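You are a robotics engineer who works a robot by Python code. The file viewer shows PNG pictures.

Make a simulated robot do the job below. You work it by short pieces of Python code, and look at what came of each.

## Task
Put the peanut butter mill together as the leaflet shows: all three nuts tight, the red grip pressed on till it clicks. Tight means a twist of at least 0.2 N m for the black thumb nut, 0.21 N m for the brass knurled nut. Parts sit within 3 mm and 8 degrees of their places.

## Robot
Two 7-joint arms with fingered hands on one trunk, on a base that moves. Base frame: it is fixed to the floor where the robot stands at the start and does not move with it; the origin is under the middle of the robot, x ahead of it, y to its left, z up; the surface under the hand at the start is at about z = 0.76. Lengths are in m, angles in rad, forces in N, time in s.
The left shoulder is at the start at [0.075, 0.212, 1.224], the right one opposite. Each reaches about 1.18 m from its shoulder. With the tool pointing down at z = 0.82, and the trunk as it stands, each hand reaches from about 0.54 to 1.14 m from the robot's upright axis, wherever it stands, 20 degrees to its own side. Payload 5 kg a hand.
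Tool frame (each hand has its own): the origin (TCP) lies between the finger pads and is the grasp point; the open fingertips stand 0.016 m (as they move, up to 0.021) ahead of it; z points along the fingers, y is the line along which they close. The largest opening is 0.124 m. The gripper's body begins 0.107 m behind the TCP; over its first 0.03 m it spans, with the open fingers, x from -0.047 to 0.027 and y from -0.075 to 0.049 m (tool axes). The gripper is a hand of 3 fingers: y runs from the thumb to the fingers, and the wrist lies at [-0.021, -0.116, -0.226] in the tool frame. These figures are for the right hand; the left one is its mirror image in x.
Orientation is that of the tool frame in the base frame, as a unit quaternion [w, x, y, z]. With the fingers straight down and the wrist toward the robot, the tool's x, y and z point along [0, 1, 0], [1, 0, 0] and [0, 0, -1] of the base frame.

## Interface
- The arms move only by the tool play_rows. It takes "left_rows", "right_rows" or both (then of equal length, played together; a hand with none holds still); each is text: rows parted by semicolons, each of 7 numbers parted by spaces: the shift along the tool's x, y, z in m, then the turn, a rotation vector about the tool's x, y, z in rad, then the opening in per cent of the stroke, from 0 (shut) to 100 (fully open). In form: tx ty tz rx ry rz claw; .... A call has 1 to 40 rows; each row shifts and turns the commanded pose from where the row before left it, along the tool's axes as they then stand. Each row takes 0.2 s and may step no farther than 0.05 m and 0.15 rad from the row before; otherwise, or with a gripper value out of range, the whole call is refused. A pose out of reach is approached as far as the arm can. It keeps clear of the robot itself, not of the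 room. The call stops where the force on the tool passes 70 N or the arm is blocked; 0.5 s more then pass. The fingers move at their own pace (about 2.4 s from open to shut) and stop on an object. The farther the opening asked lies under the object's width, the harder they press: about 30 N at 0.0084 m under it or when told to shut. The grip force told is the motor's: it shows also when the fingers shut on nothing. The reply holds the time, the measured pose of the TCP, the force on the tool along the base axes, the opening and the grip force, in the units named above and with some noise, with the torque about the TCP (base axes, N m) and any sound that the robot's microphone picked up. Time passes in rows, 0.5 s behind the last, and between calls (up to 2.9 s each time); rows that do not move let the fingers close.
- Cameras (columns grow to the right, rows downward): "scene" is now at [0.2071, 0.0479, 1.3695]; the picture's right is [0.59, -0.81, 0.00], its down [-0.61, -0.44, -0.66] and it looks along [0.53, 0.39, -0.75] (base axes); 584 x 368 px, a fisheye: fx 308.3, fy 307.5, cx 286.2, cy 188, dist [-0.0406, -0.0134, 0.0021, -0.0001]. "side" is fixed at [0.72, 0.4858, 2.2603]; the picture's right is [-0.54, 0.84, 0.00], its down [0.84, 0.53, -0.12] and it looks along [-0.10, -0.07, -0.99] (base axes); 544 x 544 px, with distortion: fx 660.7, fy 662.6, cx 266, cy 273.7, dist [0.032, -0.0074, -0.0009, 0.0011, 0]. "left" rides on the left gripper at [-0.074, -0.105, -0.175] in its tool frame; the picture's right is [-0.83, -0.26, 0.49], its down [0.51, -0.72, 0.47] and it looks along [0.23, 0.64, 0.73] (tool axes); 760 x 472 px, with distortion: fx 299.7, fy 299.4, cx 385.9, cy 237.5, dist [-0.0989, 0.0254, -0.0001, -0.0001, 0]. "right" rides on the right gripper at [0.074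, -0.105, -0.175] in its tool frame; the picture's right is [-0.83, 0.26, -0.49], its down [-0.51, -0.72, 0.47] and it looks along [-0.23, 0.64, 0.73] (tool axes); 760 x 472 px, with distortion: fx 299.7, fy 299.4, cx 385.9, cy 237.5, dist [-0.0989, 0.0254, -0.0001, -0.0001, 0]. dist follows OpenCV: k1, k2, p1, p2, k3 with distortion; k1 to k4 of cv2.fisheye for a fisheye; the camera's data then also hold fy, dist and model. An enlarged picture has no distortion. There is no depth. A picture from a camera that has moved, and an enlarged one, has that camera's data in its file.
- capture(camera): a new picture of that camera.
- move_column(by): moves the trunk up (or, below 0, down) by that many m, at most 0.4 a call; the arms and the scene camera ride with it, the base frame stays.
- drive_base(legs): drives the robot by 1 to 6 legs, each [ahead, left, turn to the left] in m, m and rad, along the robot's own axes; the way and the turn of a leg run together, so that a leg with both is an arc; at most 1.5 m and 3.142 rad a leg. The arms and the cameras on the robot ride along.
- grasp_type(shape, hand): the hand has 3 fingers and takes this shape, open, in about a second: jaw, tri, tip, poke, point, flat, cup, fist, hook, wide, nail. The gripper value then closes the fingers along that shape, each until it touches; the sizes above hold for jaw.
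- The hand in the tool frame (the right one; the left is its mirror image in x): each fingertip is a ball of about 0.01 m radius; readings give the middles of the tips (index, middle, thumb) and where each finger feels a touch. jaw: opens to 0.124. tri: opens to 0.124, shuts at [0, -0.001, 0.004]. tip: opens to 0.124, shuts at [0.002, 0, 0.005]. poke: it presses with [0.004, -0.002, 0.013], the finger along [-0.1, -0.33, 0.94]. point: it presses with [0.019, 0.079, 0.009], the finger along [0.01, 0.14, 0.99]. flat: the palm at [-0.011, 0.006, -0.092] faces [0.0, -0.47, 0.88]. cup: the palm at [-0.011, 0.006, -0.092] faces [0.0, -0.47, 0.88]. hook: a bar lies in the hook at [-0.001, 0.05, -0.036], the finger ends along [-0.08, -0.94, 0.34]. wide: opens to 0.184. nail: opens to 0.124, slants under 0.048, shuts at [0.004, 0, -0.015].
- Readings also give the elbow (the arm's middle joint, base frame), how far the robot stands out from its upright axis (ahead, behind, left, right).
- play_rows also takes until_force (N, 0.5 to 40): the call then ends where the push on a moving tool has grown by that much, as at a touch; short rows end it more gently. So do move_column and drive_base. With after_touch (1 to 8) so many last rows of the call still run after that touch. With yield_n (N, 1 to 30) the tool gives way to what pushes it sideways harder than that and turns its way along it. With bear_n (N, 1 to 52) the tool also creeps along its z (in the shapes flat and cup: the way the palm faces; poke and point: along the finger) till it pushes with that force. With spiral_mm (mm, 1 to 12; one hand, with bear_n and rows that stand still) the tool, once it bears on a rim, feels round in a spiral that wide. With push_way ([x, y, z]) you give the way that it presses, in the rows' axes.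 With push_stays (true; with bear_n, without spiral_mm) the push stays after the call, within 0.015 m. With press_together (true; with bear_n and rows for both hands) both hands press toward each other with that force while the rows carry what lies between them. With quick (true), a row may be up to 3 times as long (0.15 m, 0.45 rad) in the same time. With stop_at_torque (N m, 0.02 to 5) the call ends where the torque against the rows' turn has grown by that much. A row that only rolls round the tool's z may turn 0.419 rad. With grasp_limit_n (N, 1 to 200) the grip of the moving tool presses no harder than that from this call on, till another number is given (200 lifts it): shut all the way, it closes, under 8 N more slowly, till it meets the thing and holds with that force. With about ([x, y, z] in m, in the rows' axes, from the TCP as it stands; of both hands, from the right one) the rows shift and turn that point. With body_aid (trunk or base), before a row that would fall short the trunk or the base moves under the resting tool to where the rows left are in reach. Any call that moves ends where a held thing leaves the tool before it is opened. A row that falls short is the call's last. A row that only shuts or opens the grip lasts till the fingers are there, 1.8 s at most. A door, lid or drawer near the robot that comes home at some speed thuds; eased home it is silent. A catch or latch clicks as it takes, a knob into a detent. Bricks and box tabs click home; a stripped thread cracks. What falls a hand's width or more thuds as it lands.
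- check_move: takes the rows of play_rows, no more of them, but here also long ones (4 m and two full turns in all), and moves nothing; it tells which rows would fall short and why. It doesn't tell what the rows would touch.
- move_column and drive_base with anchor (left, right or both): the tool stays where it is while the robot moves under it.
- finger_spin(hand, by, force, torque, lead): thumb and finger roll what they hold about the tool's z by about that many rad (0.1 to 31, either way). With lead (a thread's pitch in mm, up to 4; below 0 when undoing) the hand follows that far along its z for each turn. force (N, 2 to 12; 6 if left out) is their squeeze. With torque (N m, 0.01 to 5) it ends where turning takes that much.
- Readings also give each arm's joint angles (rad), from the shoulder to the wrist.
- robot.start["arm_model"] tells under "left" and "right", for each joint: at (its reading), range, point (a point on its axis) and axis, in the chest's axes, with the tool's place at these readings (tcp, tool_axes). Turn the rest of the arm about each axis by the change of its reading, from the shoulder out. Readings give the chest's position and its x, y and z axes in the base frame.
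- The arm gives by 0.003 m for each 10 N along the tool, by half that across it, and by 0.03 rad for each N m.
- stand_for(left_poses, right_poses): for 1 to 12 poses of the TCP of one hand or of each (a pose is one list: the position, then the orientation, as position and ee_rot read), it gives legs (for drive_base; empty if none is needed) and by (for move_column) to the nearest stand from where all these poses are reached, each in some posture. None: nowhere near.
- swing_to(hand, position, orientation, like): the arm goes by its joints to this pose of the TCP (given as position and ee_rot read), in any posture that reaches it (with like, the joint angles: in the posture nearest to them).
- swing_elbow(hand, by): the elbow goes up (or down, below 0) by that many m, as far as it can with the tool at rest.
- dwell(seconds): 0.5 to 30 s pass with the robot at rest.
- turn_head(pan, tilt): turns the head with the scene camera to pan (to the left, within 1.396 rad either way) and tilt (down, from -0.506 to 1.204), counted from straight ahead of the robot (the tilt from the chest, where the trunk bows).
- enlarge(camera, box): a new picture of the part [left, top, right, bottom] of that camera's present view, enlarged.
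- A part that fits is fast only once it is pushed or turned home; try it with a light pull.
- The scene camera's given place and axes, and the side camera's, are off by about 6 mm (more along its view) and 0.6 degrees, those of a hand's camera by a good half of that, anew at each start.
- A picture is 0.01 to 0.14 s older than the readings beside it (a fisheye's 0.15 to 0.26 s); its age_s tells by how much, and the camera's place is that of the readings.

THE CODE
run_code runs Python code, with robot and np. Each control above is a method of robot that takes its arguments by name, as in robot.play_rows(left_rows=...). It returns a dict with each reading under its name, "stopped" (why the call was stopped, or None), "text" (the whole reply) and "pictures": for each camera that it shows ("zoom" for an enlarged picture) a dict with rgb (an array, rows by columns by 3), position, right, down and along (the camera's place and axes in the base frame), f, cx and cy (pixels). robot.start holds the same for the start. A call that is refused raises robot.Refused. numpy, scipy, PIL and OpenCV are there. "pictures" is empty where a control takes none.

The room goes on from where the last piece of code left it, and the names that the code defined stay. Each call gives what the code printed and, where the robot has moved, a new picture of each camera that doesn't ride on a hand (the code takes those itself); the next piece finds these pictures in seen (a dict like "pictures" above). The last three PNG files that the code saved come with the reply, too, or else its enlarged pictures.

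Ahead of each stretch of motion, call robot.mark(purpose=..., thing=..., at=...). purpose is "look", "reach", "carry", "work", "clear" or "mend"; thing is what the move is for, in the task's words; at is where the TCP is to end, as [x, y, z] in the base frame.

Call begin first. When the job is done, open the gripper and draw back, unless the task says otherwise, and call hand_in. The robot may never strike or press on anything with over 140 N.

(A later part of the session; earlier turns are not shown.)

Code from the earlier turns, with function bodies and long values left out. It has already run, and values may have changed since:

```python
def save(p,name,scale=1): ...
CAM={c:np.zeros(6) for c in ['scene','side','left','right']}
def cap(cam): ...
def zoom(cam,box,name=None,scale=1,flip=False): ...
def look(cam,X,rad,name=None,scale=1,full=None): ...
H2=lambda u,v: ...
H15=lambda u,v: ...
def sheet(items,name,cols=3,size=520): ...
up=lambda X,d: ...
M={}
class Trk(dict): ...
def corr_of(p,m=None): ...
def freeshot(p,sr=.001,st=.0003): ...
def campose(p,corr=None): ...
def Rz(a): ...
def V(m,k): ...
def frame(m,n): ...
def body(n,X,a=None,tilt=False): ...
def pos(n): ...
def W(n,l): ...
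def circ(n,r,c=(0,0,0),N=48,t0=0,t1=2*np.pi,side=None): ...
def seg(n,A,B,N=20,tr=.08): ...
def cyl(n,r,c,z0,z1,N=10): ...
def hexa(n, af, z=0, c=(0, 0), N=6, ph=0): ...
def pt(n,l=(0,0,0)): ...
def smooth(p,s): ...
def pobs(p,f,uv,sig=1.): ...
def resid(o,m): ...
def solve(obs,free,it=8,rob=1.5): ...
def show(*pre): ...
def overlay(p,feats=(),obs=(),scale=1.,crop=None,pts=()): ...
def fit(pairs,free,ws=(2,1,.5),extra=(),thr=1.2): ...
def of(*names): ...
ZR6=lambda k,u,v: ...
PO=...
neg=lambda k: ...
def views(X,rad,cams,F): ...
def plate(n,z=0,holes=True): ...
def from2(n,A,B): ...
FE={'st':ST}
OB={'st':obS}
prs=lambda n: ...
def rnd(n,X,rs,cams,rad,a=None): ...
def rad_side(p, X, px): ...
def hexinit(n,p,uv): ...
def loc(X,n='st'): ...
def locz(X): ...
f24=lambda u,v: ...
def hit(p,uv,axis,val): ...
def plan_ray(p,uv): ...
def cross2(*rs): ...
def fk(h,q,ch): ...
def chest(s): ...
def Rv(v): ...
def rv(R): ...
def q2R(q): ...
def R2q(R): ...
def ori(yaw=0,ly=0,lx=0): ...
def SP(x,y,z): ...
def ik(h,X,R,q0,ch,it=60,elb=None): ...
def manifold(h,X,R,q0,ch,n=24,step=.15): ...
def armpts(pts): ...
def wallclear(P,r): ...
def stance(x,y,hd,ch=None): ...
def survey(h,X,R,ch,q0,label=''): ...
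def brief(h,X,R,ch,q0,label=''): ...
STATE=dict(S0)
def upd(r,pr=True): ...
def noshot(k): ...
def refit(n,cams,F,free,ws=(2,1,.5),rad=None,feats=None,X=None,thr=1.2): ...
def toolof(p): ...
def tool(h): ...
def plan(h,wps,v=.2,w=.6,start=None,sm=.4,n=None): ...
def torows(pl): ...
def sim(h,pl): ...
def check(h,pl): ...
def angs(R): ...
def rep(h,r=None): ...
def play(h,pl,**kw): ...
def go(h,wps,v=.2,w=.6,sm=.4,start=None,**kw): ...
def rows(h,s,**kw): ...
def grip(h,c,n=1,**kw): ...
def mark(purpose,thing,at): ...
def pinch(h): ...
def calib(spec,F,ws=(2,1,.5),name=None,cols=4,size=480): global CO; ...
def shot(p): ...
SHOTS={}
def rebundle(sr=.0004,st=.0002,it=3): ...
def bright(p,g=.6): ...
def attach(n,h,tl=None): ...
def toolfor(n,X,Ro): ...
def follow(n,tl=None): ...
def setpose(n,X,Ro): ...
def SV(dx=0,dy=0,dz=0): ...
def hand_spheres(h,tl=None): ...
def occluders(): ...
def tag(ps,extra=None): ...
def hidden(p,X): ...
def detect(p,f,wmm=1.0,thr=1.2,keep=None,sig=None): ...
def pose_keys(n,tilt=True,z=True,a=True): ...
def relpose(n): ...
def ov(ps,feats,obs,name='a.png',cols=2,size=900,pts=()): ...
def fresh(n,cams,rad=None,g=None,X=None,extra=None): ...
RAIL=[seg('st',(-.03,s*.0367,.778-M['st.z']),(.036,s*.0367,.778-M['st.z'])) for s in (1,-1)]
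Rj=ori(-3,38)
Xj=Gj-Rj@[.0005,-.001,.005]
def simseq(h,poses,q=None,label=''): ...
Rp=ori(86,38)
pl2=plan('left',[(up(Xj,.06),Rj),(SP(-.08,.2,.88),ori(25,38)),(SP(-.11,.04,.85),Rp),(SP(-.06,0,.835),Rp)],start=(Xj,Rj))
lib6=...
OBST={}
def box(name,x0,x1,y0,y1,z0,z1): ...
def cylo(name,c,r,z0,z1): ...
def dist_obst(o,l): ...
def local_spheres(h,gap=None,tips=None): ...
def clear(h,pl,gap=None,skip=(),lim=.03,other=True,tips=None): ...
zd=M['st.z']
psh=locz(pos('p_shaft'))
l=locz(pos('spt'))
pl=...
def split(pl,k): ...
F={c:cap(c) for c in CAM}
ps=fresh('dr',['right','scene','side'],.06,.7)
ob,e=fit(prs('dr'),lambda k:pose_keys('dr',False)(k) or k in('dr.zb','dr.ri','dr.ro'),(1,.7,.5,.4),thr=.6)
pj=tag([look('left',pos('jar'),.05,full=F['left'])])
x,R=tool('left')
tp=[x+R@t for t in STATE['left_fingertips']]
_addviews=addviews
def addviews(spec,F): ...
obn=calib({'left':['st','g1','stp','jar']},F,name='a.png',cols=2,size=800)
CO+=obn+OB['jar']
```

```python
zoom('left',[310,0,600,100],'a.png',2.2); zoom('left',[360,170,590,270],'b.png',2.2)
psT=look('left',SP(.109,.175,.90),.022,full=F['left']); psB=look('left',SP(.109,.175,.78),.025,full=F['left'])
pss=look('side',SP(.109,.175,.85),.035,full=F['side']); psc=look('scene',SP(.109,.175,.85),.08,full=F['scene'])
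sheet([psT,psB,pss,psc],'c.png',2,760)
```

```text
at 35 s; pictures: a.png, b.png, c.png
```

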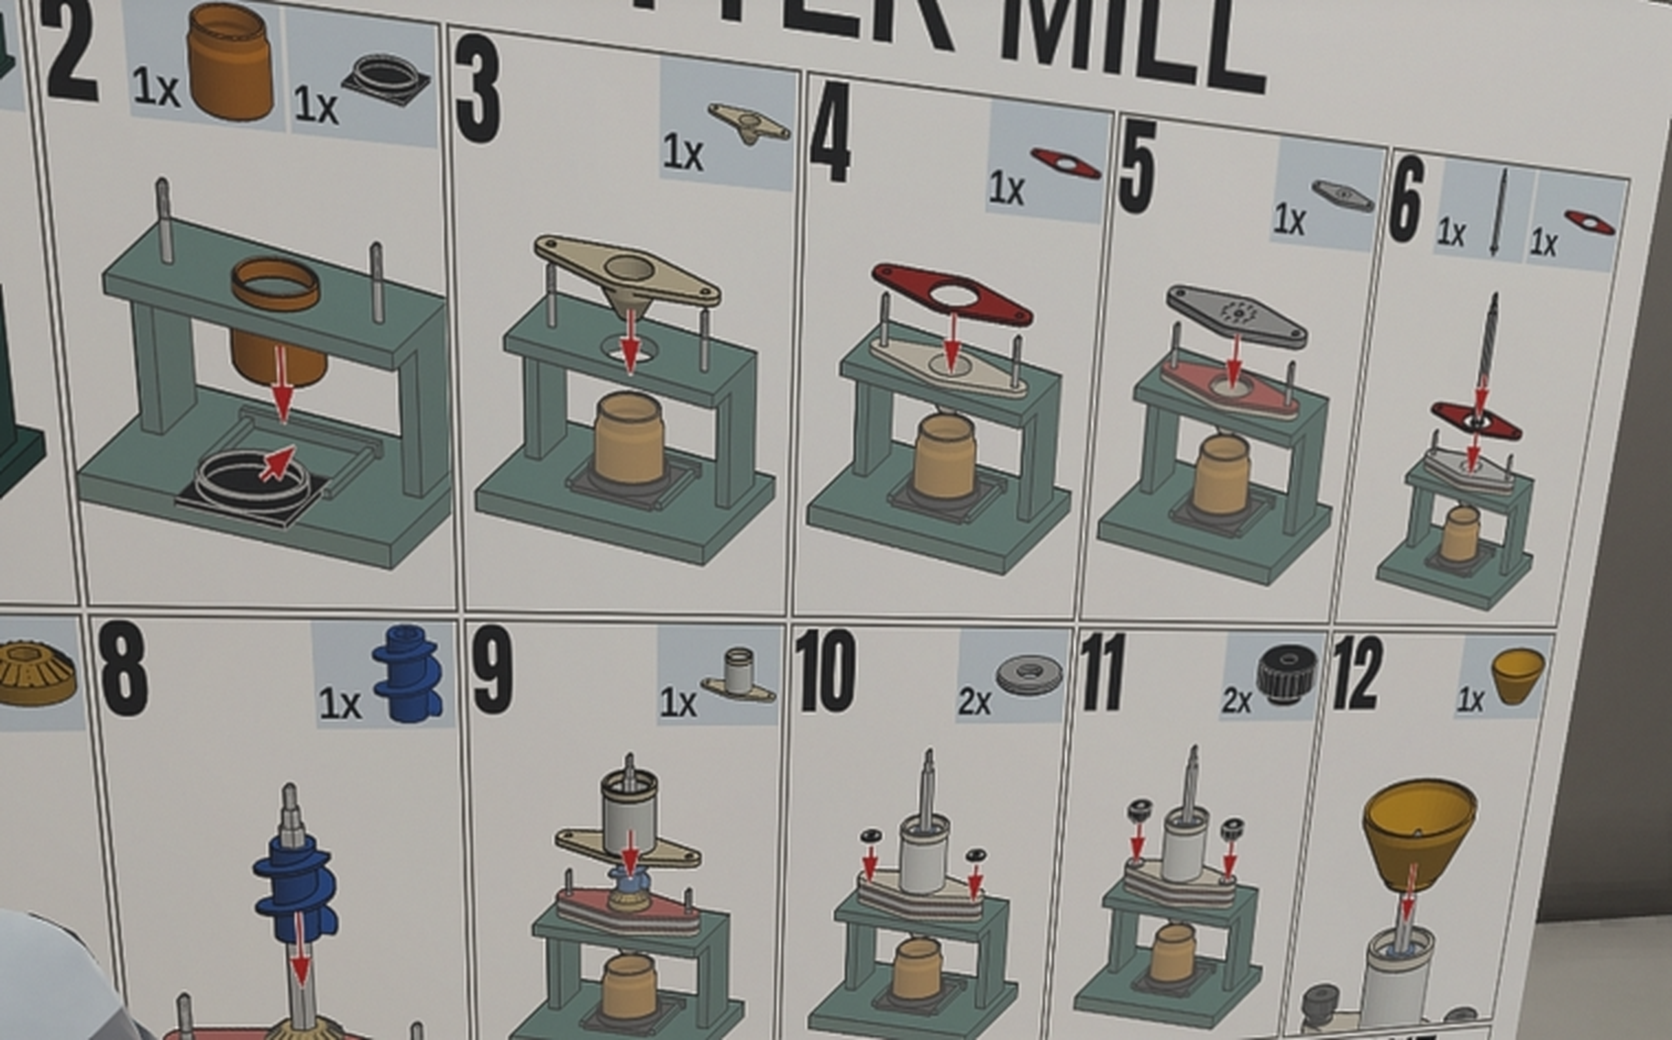

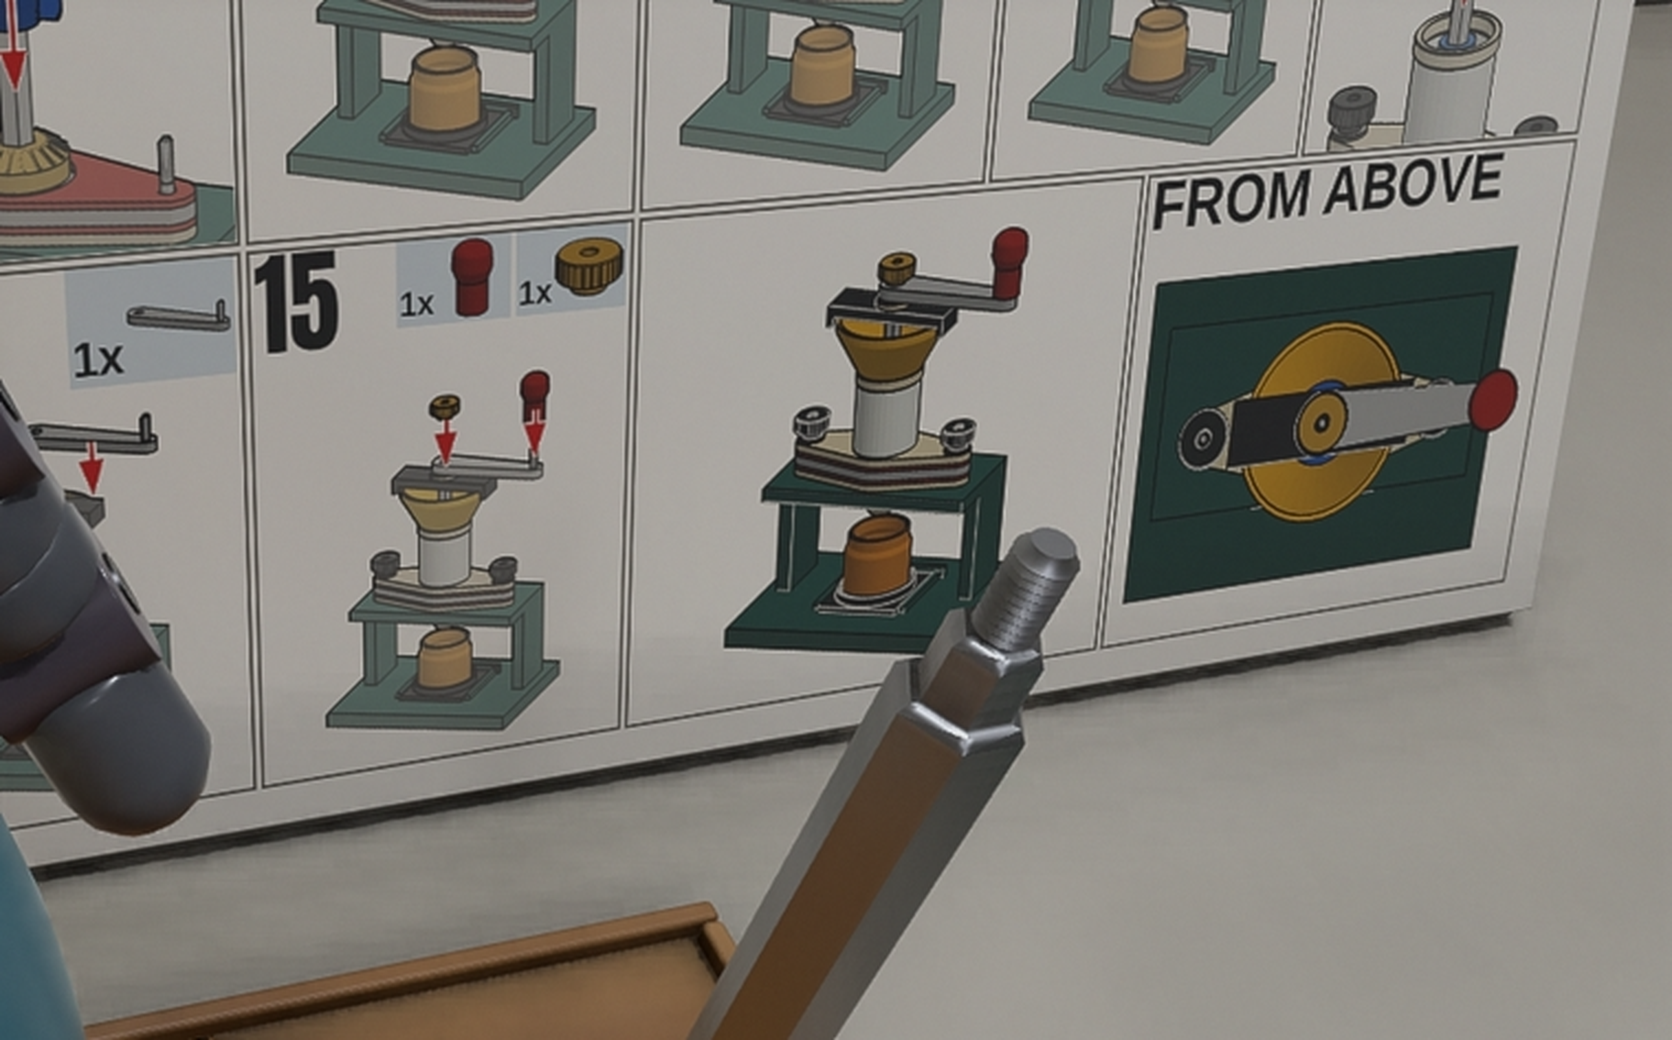

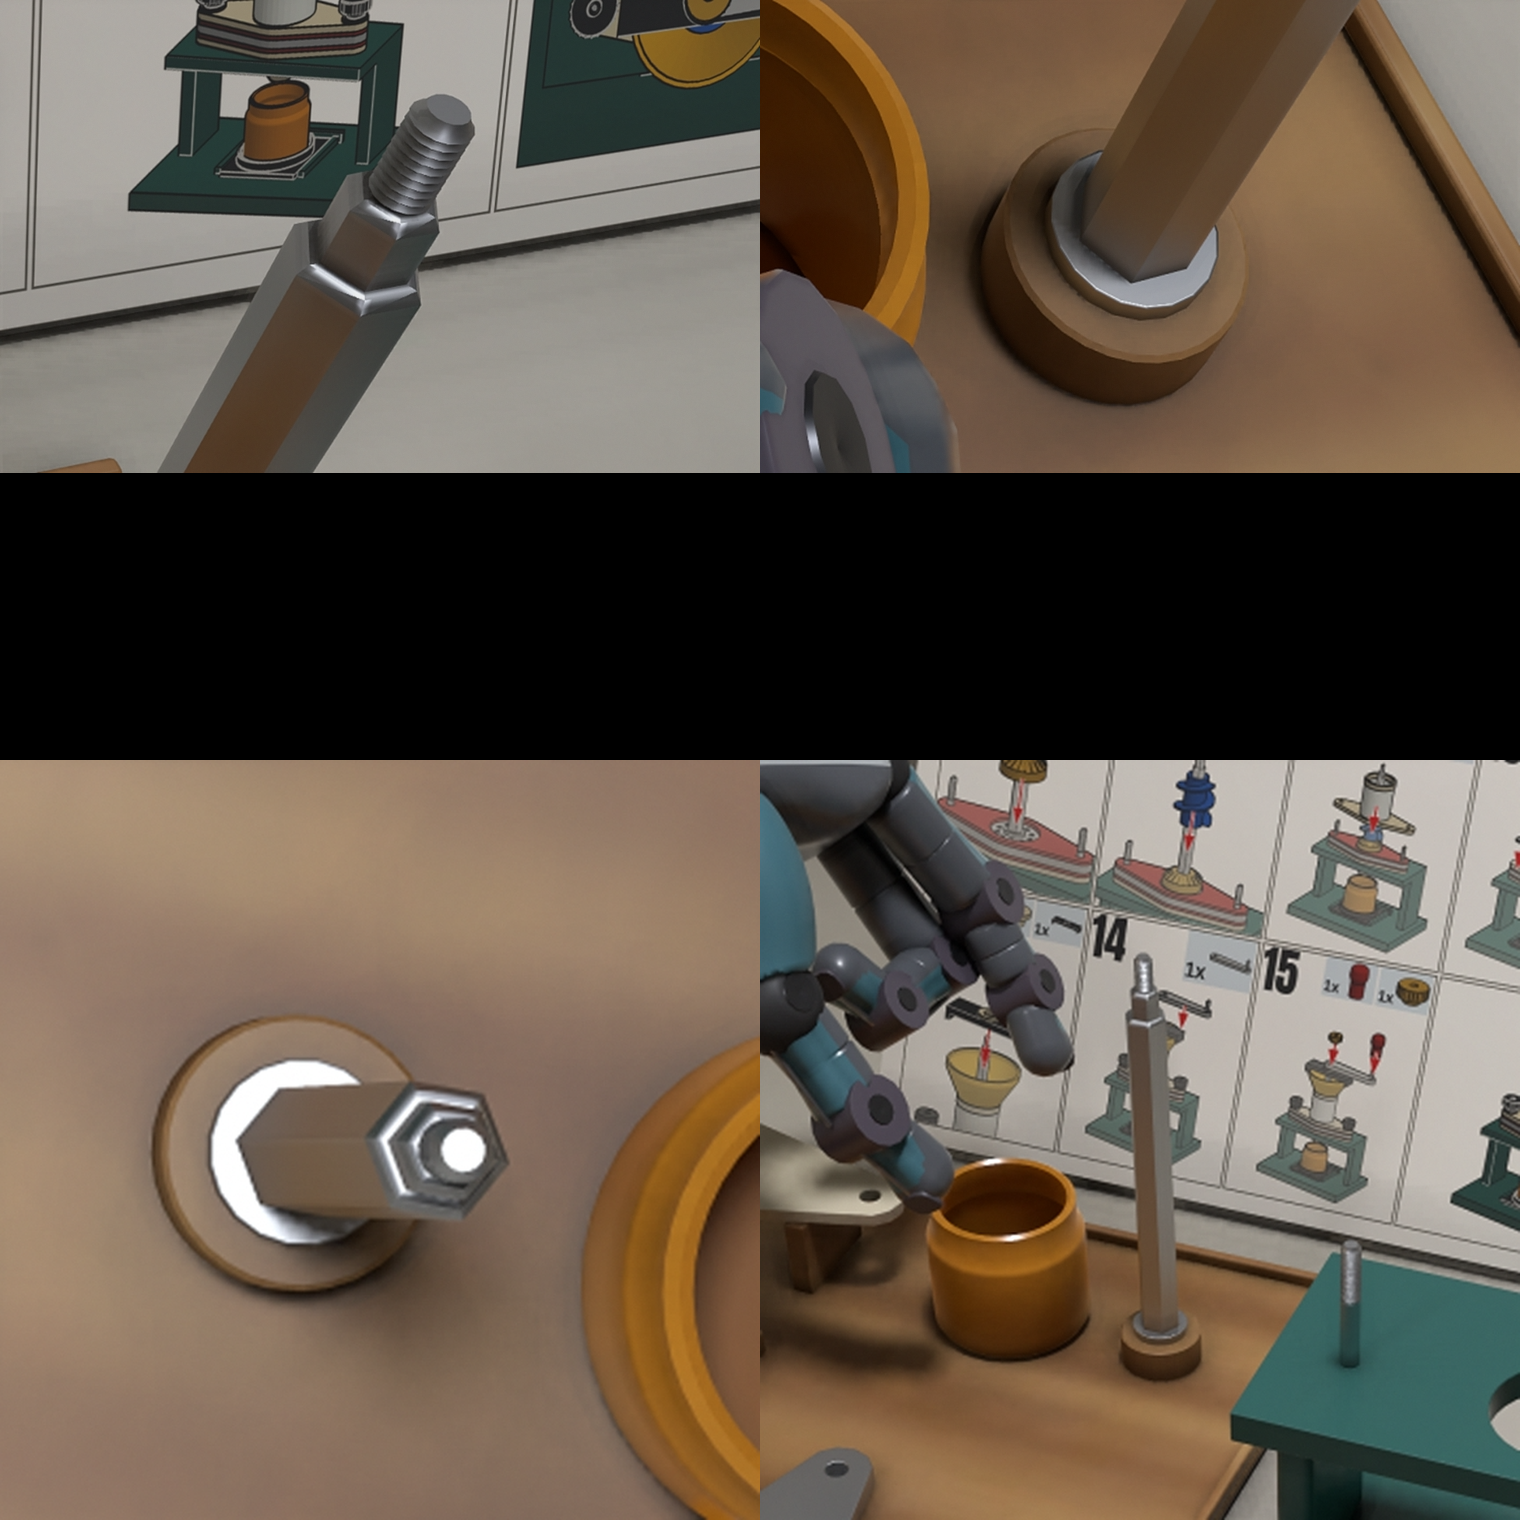

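```python
solve(OB['dr'] if False else ob,pose_keys('dr',False)); relpose('dr')
Gj=up(pos('jar'),-.005); Xj=Gj-Rj@[.0003,-.001,.0045]
mark('reach','jar',Xj)
go('left',[(Xj,Rj)],v=.07)
print('aim',locz(Xj))
```

```text
dr at [-0.0544  0.0003  0.7869] yaw 0.21 top leans (x,y) deg [0. 0.]
left t 36.6 at [0.1141 0.236  0.8108] ang [-3.06 37.95 -0.03] F [ 0.2 -0.1  0.3] T [0.   0.01 0.  ] gap 0.0643 grip 0.0
   tips [[0.0003, 0.042, 0.0047], [0.013, -0.0048, -0.0562], [0.0003, -0.0436, 0.0038]] q [1.044, 0.791, 0.014, 0.993, 1.37, -1.14, -0.093] elb [-0.43  0.31  0.96] clr [0.053 0.582 0.108]
   ! left joints allow a turn about the tool's z of: [0.698, -2.094]
aim [0.1146 0.2359 0.8116]
at 37 s; pictures: scene, side
```

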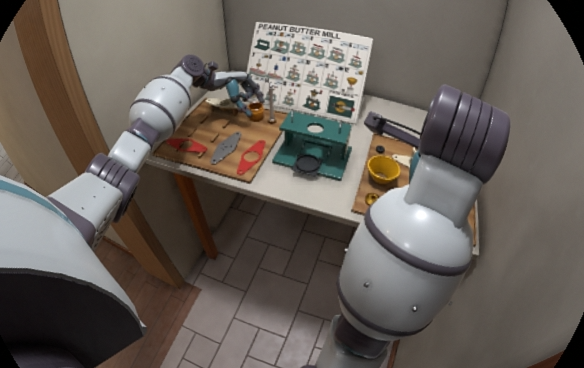

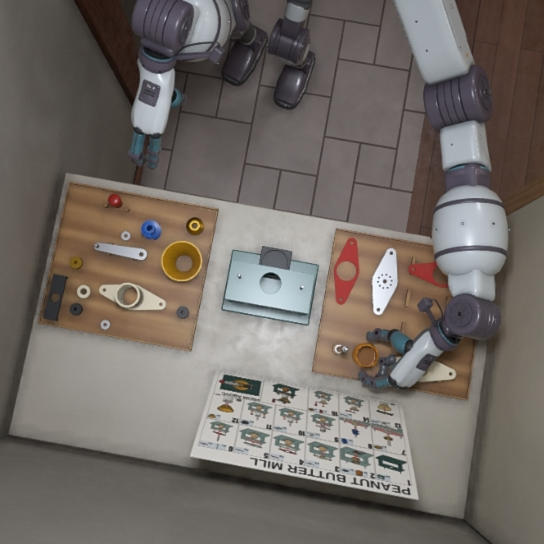

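```python
grip('left',30,2,grasp_limit_n=10)
ps=fresh('jar',['side','left','scene'],.05)
x,R=tool('left'); tp=[x+R@t for t in STATE['left_fingertips']]
j0=pos('jar').copy()
ob,e=fit([(p,f) for p in ps for k,f in FE['jar'].items() if not(k=='b' and p['cam']=='side')],pose_keys('jar',False,False,False),(2,1,.5),thr=.6); print(e,loc(pos('jar'))-loc(j0))
ov(ps,FE['jar'].values(),ob,cols=3,size=660,pts=tp)
attach('jar','left')
ZJ=.7787+(.8129-.7647)
Xp,Rp=toolfor('jar',SP(-.0544,.0003,ZJ),Rz(np.radians(89)))
pl=plan('left',[(up(x,.012),None,{'v':.04}),(x+SV(-.02,.005,.055),None,{'v':.12}),(SP(-.08,.20,.885),ori(25,38)),(SP(-.115,.045,.86),Rp),(Xp+SV(-.006,0,.013),Rp,{'v':.08})],v=.17,w=.6)
check('left',pl); clear('left',pl,gap=.046,skip=('jar',))
```

```text
left t 38.2 at [0.114  0.2362 0.8107] ang [-3.04 37.93 -0.05] F [-0.2  0.3  0.2] T [ 0.01 -0.01  0.02] gap 0.0451 grip 9.9
   tips [[-0.0013, 0.0311, 0.0055], [0.013, -0.0044, -0.0665], [-0.0014, -0.0328, 0.0034]] q [1.044, 0.791, 0.014, 0.995, 1.37, -1.14, -0.093] elb [-0.43  0.31  0.96] clr [0.053 0.582 0.108]
   ! left_mean force: [0.28, 0.09, 0.22]
   ! left_touch: [[0.0004, 0.0251, 0.0043], -, [-0.0022, -0.0245, 0.0053]]
   ! right_mean force: [0.08, -0.11, -0.1]
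   ! left joints allow a turn about the tool's z of: [0.698, -2.094]
1.452127866977835 [0.0005 0.0002 0.    ]
sim rows 25 q [ 0.74  0.26 -0.22  2.01 -0.56 -1.85  1.94] minmargin [1.44 0.66 2.16 0.26 1.49 0.11 1.06] elb [-0.54  0.11  0.78] clr [0.047 0.354 0.108]
every row is in reach
left fingertips at the last pose, as now bent (base frame): [[0.532, 0.419, 0.838], [0.491, 0.368, 0.886], [0.552, 0.358, 0.839]]
clear: deck 18.4 mm (row 25)
at 38 s; pictures: scene, side, a.png
```

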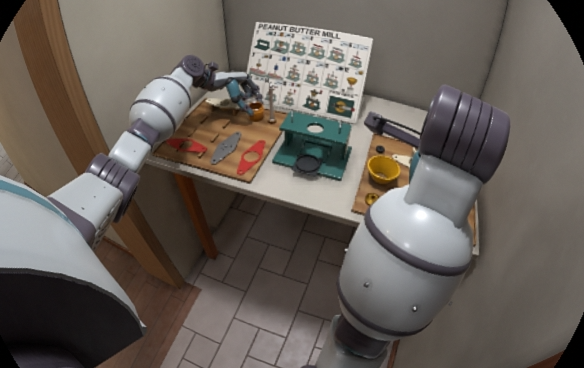

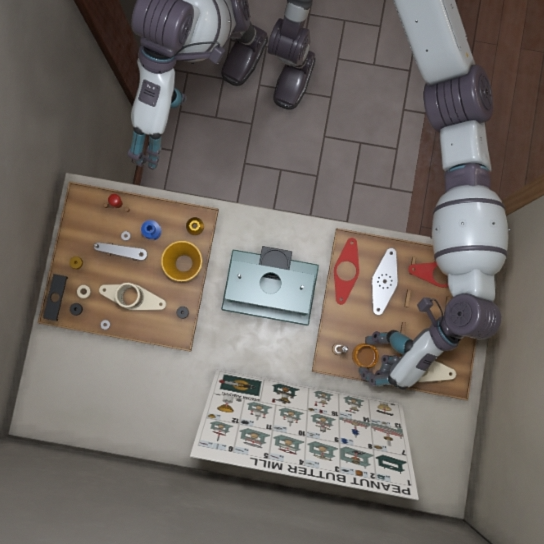

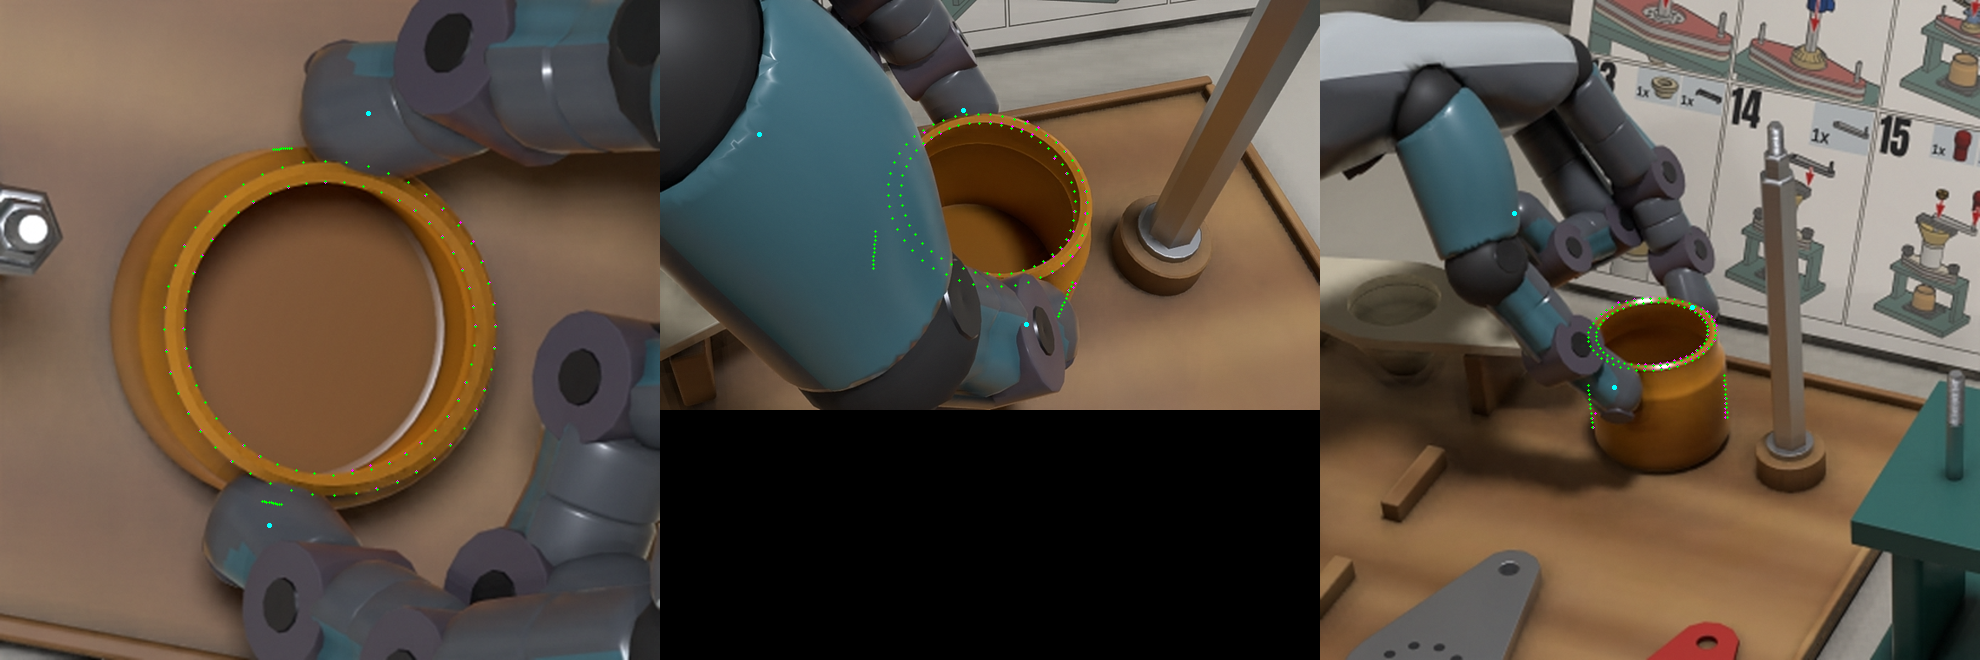

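```python
mark('carry','jar',Xp)
play('left',pl); follow('jar'); del OBST['jar']
M['jar.zb']=-.0482
FE['jar']['foot']=circ('jar','jar.rb',(0,0,-.046),side='near')
ps=fresh('jar',['left','right','scene','side'],.05,X=up(pos('jar'),-.025))
ob,e=fit([(p,f) for p in ps for k,f in FE['jar'].items() if not(k=='b' and p['cam']=='side') and k!='foot'],pose_keys('jar',True,True,False),(2,1,.5),thr=.6); print(e); relpose('jar')
print('bottom',locz(W('jar',[0,0,-.048])))
ov(ps,list(FE['jar'].values())+[FE['dr']['ri']],ob)
```

```text
left t 43.7 at [-0.0633 -0.0013  0.8413] ang [85.69 37.88 -0.19] F [-0.7  0.2  0.1] T [0.01 0.01 0.  ] gap 0.0446 grip 9.5
   tips [[-0.0013, 0.0311, 0.0055], [0.0127, -0.003, -0.071], [-0.0014, -0.0328, 0.0034]] q [0.728, 0.185, -0.157, 2.014, -0.627, -1.808, 1.859] elb [-0.55  0.08  0.77] clr [0.43  0.355 0.141]
   ! left_touch: [[-0.0011, 0.0244, 0.0035], -, [-0.0025, -0.0255, 0.0052]]
   ! left joints allow a turn about the tool's z of: [2.618, -0.698]
0.7576453298960549
jar at [-0.0605 -0.0023  0.8447] yaw 65.75 top leans (x,y) deg [-0.36  0.78]
bottom [-0.0602 -0.003   0.7967]
at 44 s; pictures: scene, side, a.png
```

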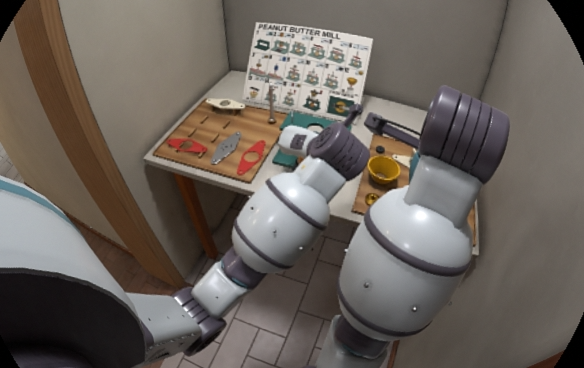

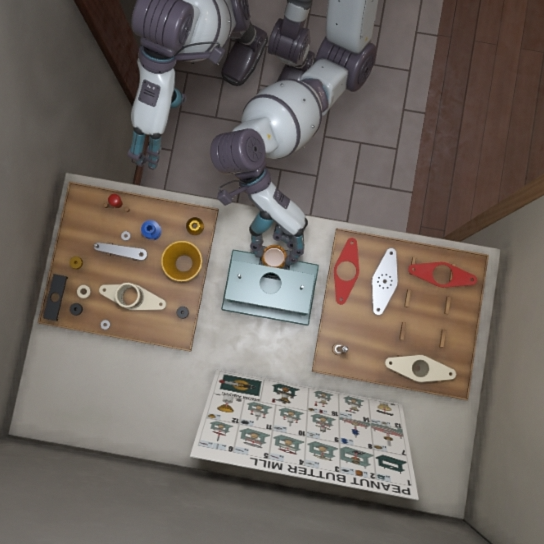

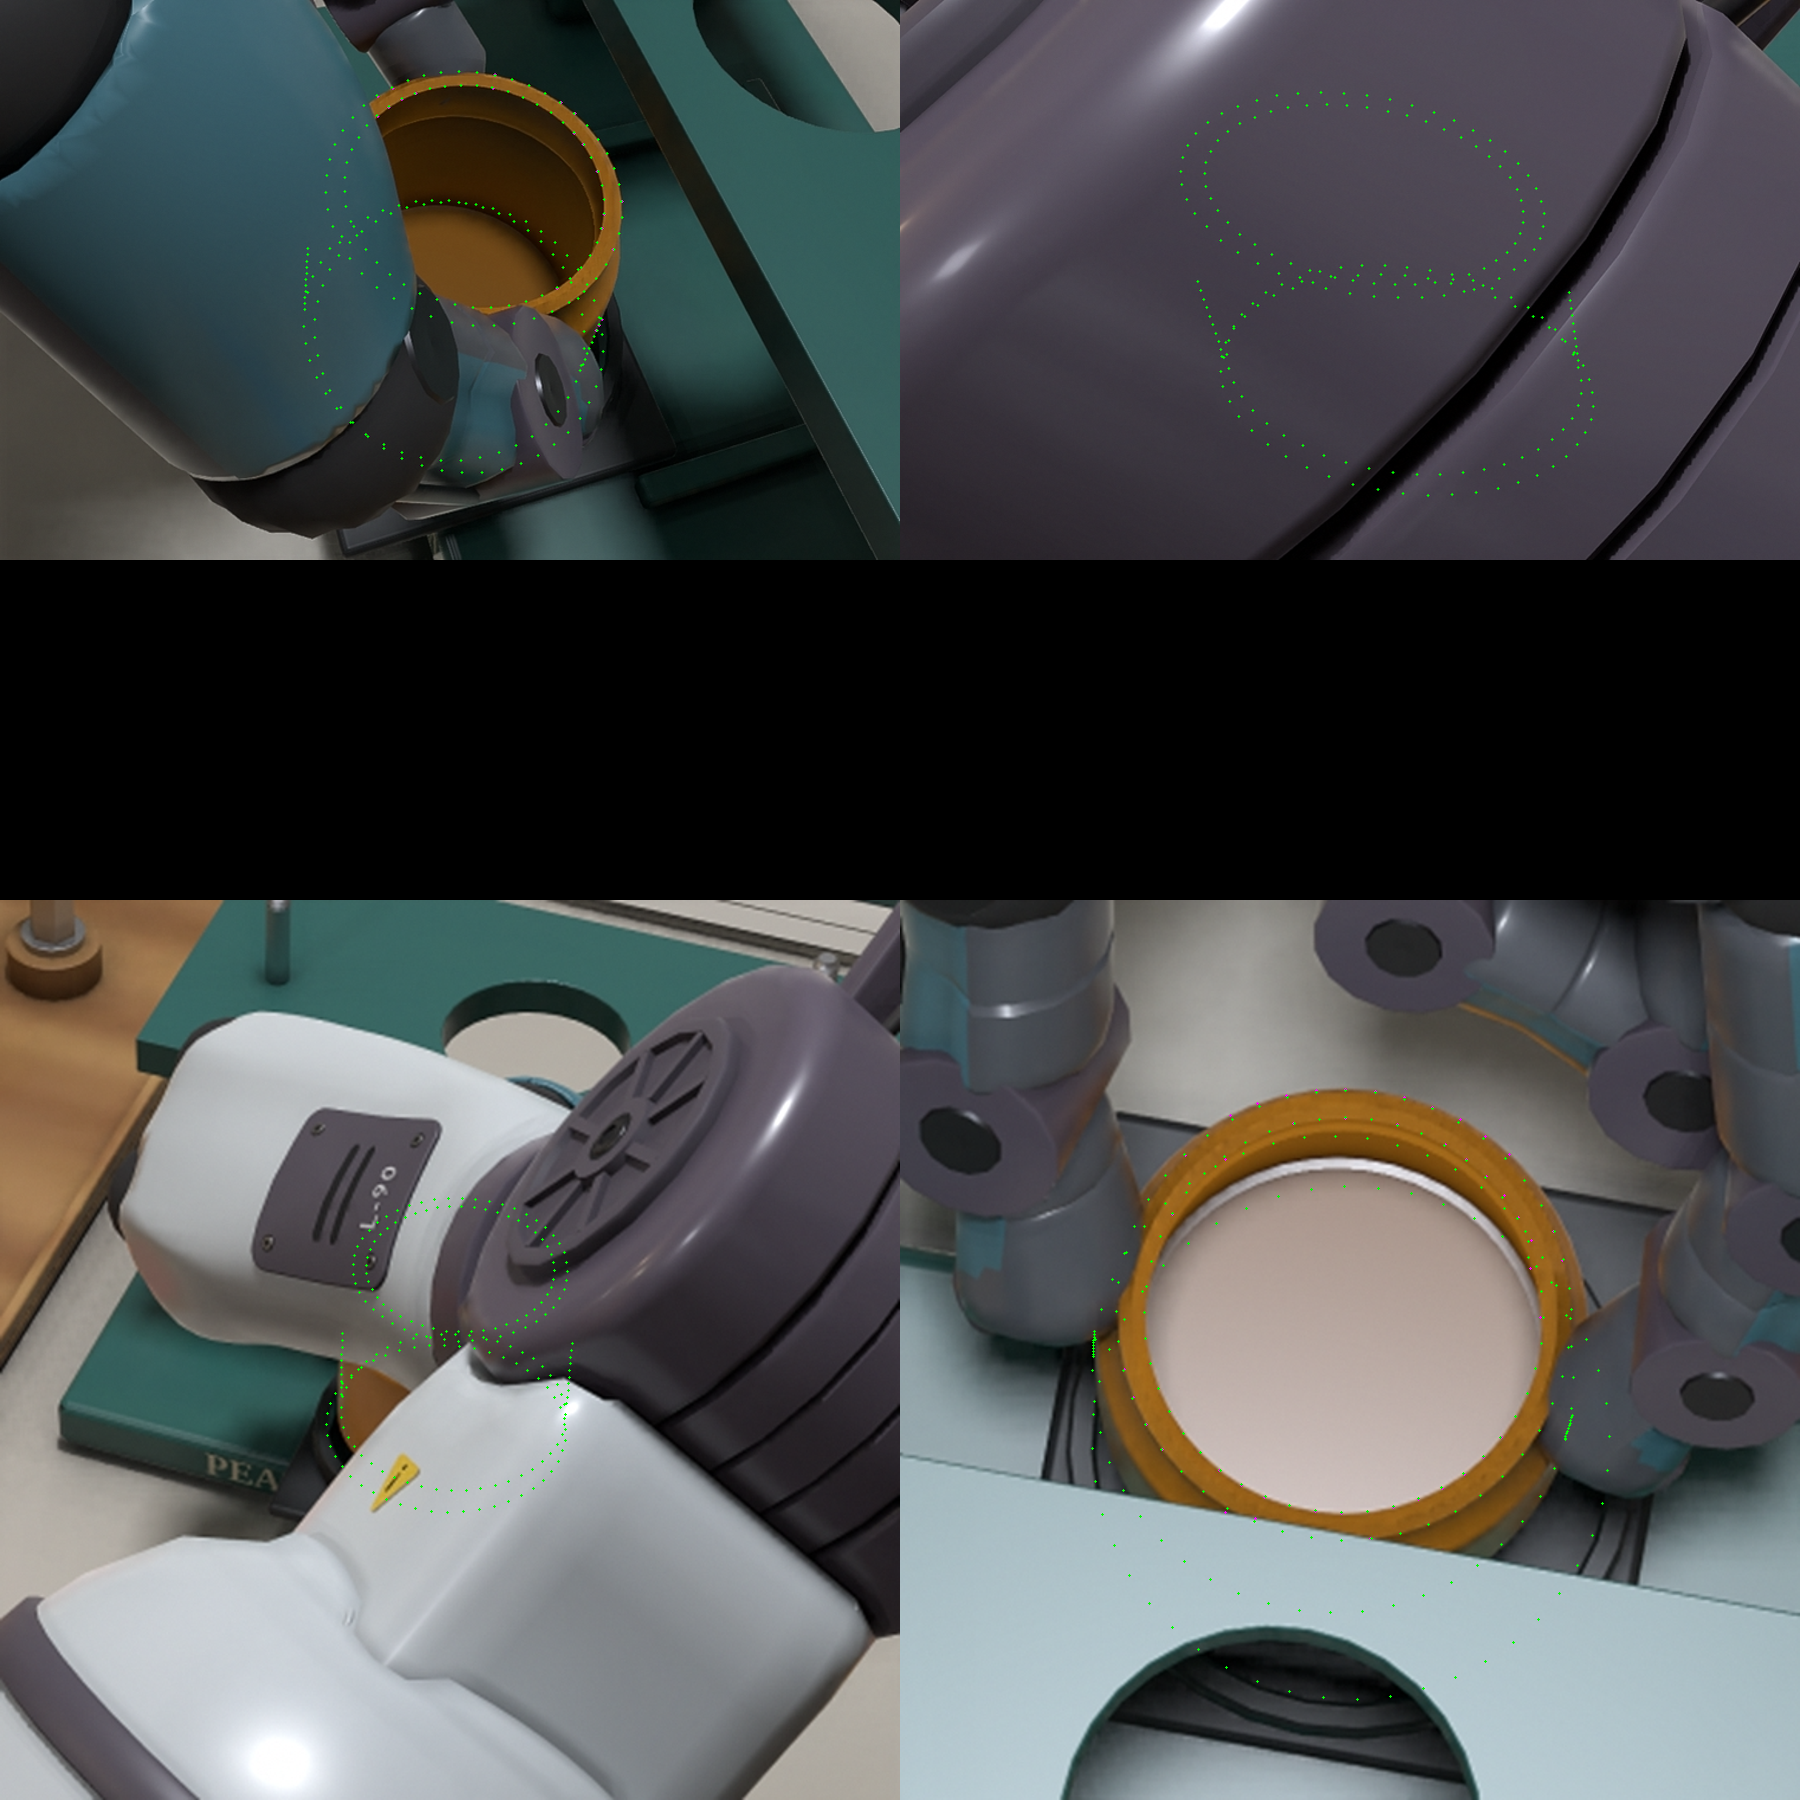

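```python
x,R=tool('left'); b=locz(W('jar',[0,0,-.048])); d=locz(pos('dr'))
D=SV(d[0]-b[0],d[1]-b[1],0)
mark('carry','jar',up(x+D,-.018))
go('left',[(up(x+D,-.004),None),(up(x+D,-.007),None)],v=.02,sm=.2)
x2,R2=tool('left'); print('lateral error',(Rz(M['st.a']).T@(x2-x-D))[:2]*1000)
```

```text
left t 44.7 at [-0.057   0.0023  0.8317] ang [85.71 37.91 -0.16] F [-0.1 -0.1 -0.6] T [-0.   -0.03 -0.01] gap 0.0446 grip 10.1
   tips [[-0.0013, 0.0311, 0.0055], [0.0127, -0.003, -0.071], [-0.0014, -0.0328, 0.0034]] q [0.726, 0.187, -0.148, 1.991, -0.62, -1.784, 1.868] elb [-0.55  0.08  0.77] clr [0.429 0.359 0.134]
   ! left_touch: [[-0.0005, 0.0243, 0.0036], -, [-0.0018, -0.0253, 0.006]]
   ! left joints allow a turn about the tool's z of: [2.618, -0.873]
lateral error [0.4929 0.4603]
at 45 s; pictures: scene, side
```

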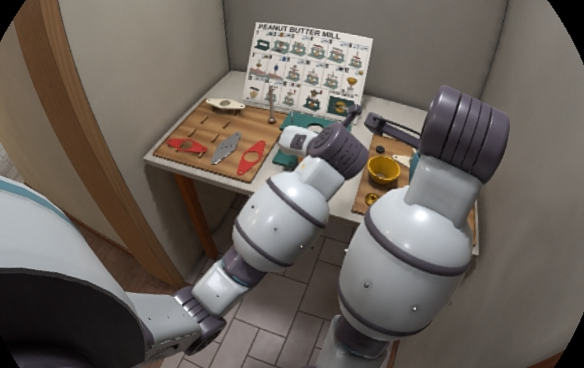

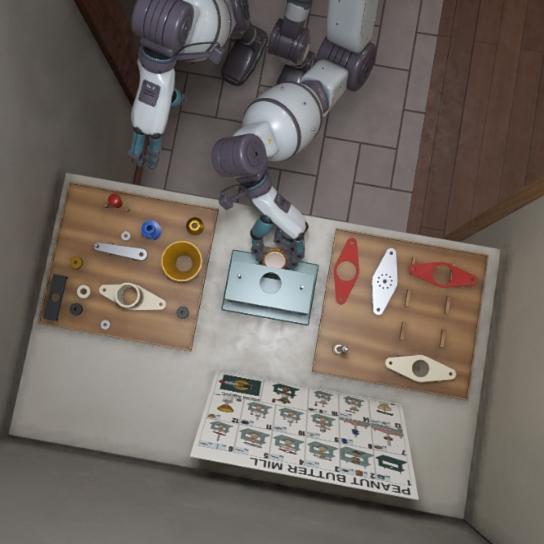

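```python
go('left',[(x2+SV(-.0008,-.0004,-.003),None),(x2+SV(-.0008,-.0004,-.012),None)],v=.015,sm=.2,until_force=2.5)
x3,R3=tool('left'); setpose('jar',pos('jar')+x3-x,Rz(M['jar.a']))
ps=fresh('jar',['left','side'],.05,X=up(pos('jar'),-.025))
ob,e=fit([(p,f) for p in ps for k,f in FE['jar'].items() if k in('ro','ri')],pose_keys('jar',True,True,False),(1,.5),thr=.6); print(e); relpose('jar')
ov(ps,[FE['jar']['ro'],FE['jar']['ri']]+list(FE['dr'].values()),ob)
```

```text
left t 46.4 at [-0.0585  0.003   0.8242] ang [85.61 38.   -0.09] F [-0.3  0.6  1.5] T [0.04 0.   0.01] gap 0.0446 grip 9.3
   tips [[-0.0013, 0.0311, 0.0055], [0.0127, -0.003, -0.071], [-0.0014, -0.0328, 0.0034]] q [0.716, 0.182, -0.148, 1.988, -0.623, -1.772, 1.876] elb [-0.56  0.08  0.77] clr [0.432 0.358 0.133]
   ! left_touch: [[-0.0004, 0.0241, 0.0042], -, [-0.0019, -0.0248, 0.0048]]
   ! left joints allow a turn about the tool's z of: [2.618, -0.873]
   ! stopped in row 6 (left hand): the force on the tool changed by as much as was asked; the commanded pose now lies on the row's line, as far along as the tool got
1.04975955972723
jar at [-0.0553  0.0021  0.8275] yaw 65.75 top leans (x,y) deg [-0.88  0.21]
at 46 s; pictures: scene, side, a.png
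```

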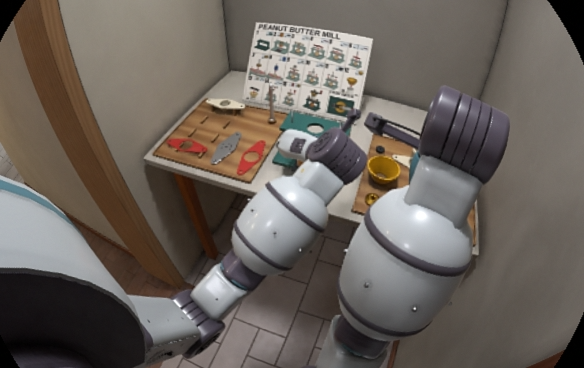

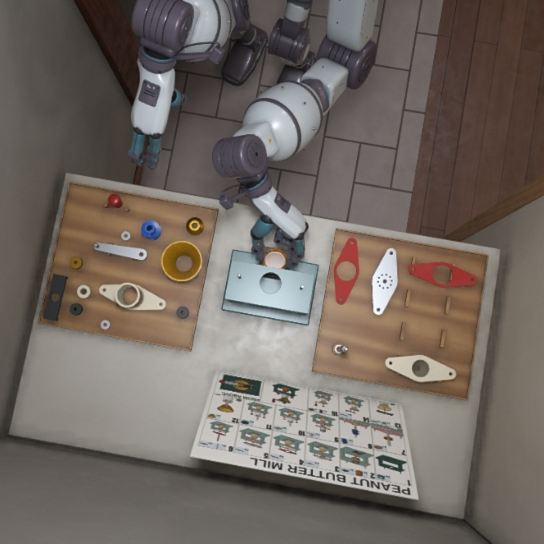

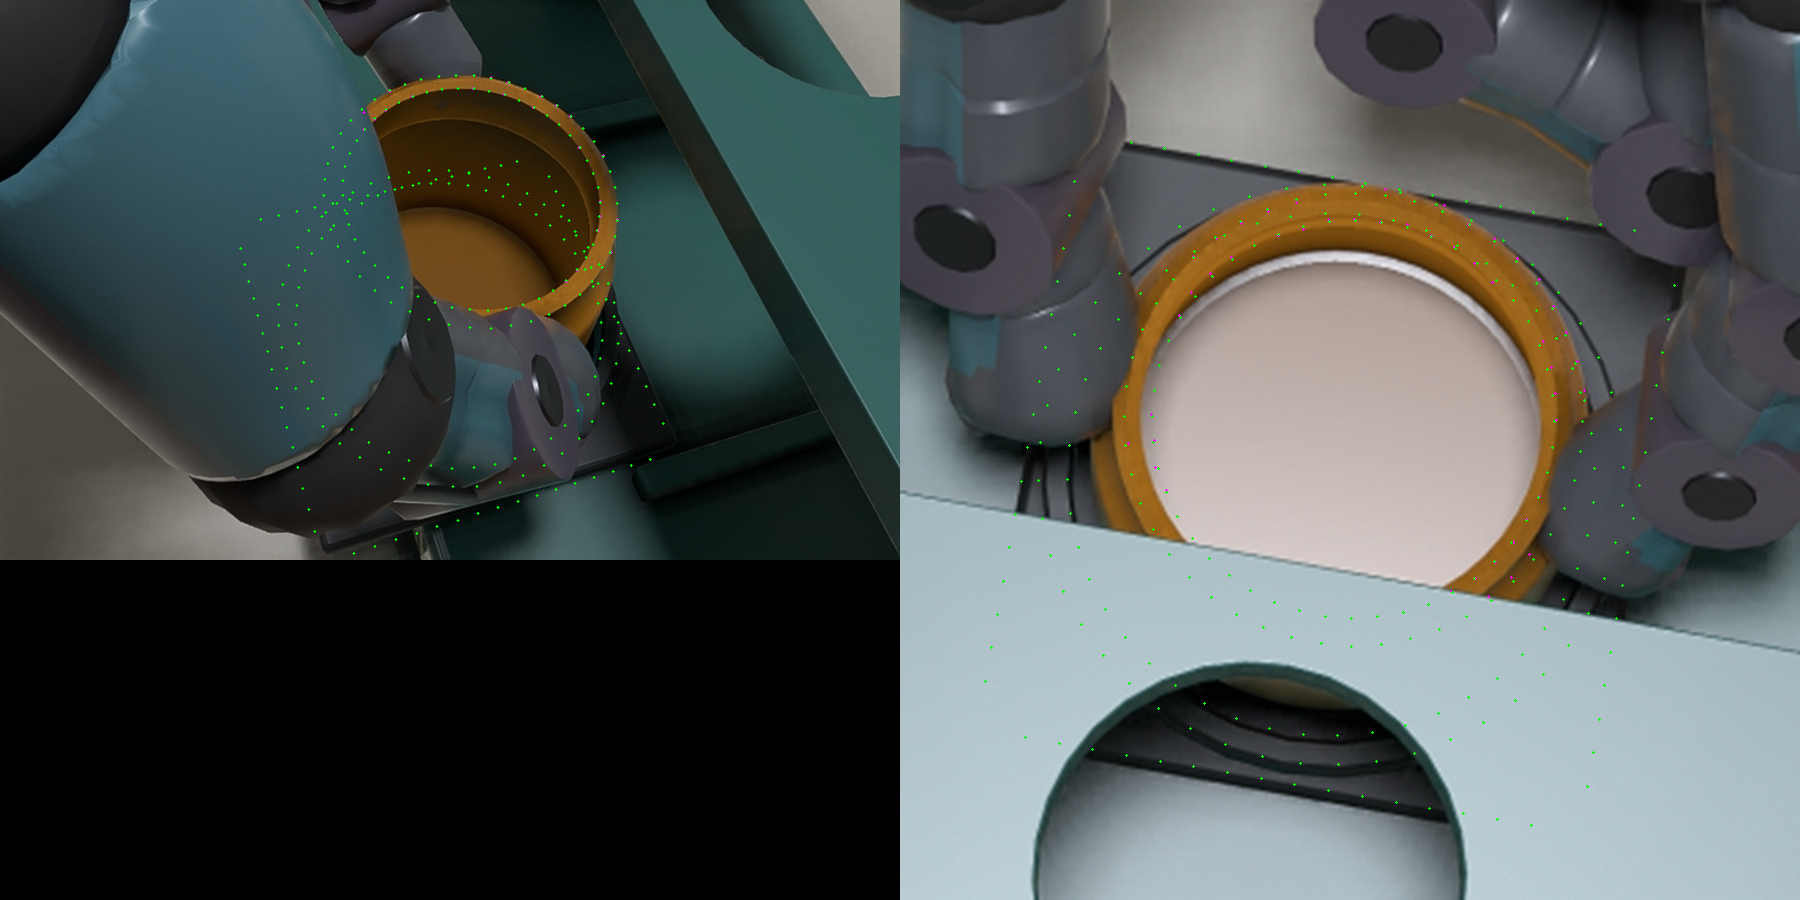

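```python
x,R=tool('left')
Rpu=ori(88,38); Xb=SP(-.108,-.0005,.7915)-Rpu@[0,-.001,.005]
mark('reach','drip tray',Xb)
pl=plan('left',[(x,None,{'claw':50,'t':.6}),(x+SV(-.032,-.001,-.003),None,{'v':.07}),(x+SV(-.052,-.002,-.012),None,{'claw':12,'v':.05}),(Xb,Rpu,{'v':.04})],sm=.3)
check('left',pl); clear('left',pl)
play('left',pl)
x,R=tool('left'); print('tips',locz(np.array([x+R@t for t in STATE['left_fingertips']])))
setpose('dr',SP(-.0544,.001,.7869),Rz(M['st.a']))
ps=fresh('jar',['left','side'],.06,X=SP(-.065,0,.8),g=.8)
ob,e=fit([(p,f) for p in ps for k,f in FE['jar'].items() if k in('ro','ri')],pose_keys('jar',False,True,False),(1,.5),thr=.6); relpose('jar')
ob2,e=fit([(p,f) for p in ps for k,f in FE['dr'].items() if k[0]=='s'],pose_keys('dr',False,False,True),(1,.5),thr=.6); relpose('dr')
ov(ps,[FE['jar']['ro'],FE['jar']['ri']]+list(FE['dr'].values())+RAIL,ob+ob2)
```

```text
sim rows 11 q [ 0.61  0.16 -0.18  2.05 -0.69 -1.79  1.94] minmargin [1.76 0.56 2.39 0.43 2.17 0.22 1.06] elb [-0.61  0.09  0.76] clr [0.432 0.348 0.132]
every row is in reach
left fingertips at the last pose, as now bent (base frame): [[0.487, 0.4, 0.794], [0.446, 0.348, 0.845], [0.509, 0.34, 0.796]]
clear: deck 19.4 mm (row 1), base 28.2 mm (row 11), table 13.9 mm (row 11)
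left t 50.2 at [-0.1098 -0.0007  0.7968] ang [88.11 38.18 -0.17] F [ 0.1 -0.4  0. ] T [ 0.02 -0.02  0.  ] gap 0.0148 grip 0.0
   tips [[-0.0031, 0.0143, 0.005], [0.0132, -0.0044, -0.0572], [0.0007, -0.0193, 0.0029]] q [0.607, 0.159, -0.171, 2.056, -0.691, -1.784, 1.937] elb [-0.61  0.08  0.76] clr [0.454 0.35  0.152]
   ! left joints allow a turn about the tool's z of: [2.793, -0.873]
tips [[-0.1038  0.0134  0.7947]
 [-0.1557 -0.0035  0.8336]
 [-0.1092 -0.0201  0.7941]]
jar at [-0.0556  0.002   0.8273] yaw 65.75 top leans (x,y) deg [-0.88  0.21]
dr at [-0.0544  0.0012  0.7869] yaw -0.06 top leans (x,y) deg [0. 0.]
at 50 s; pictures: scene, side, a.png
```

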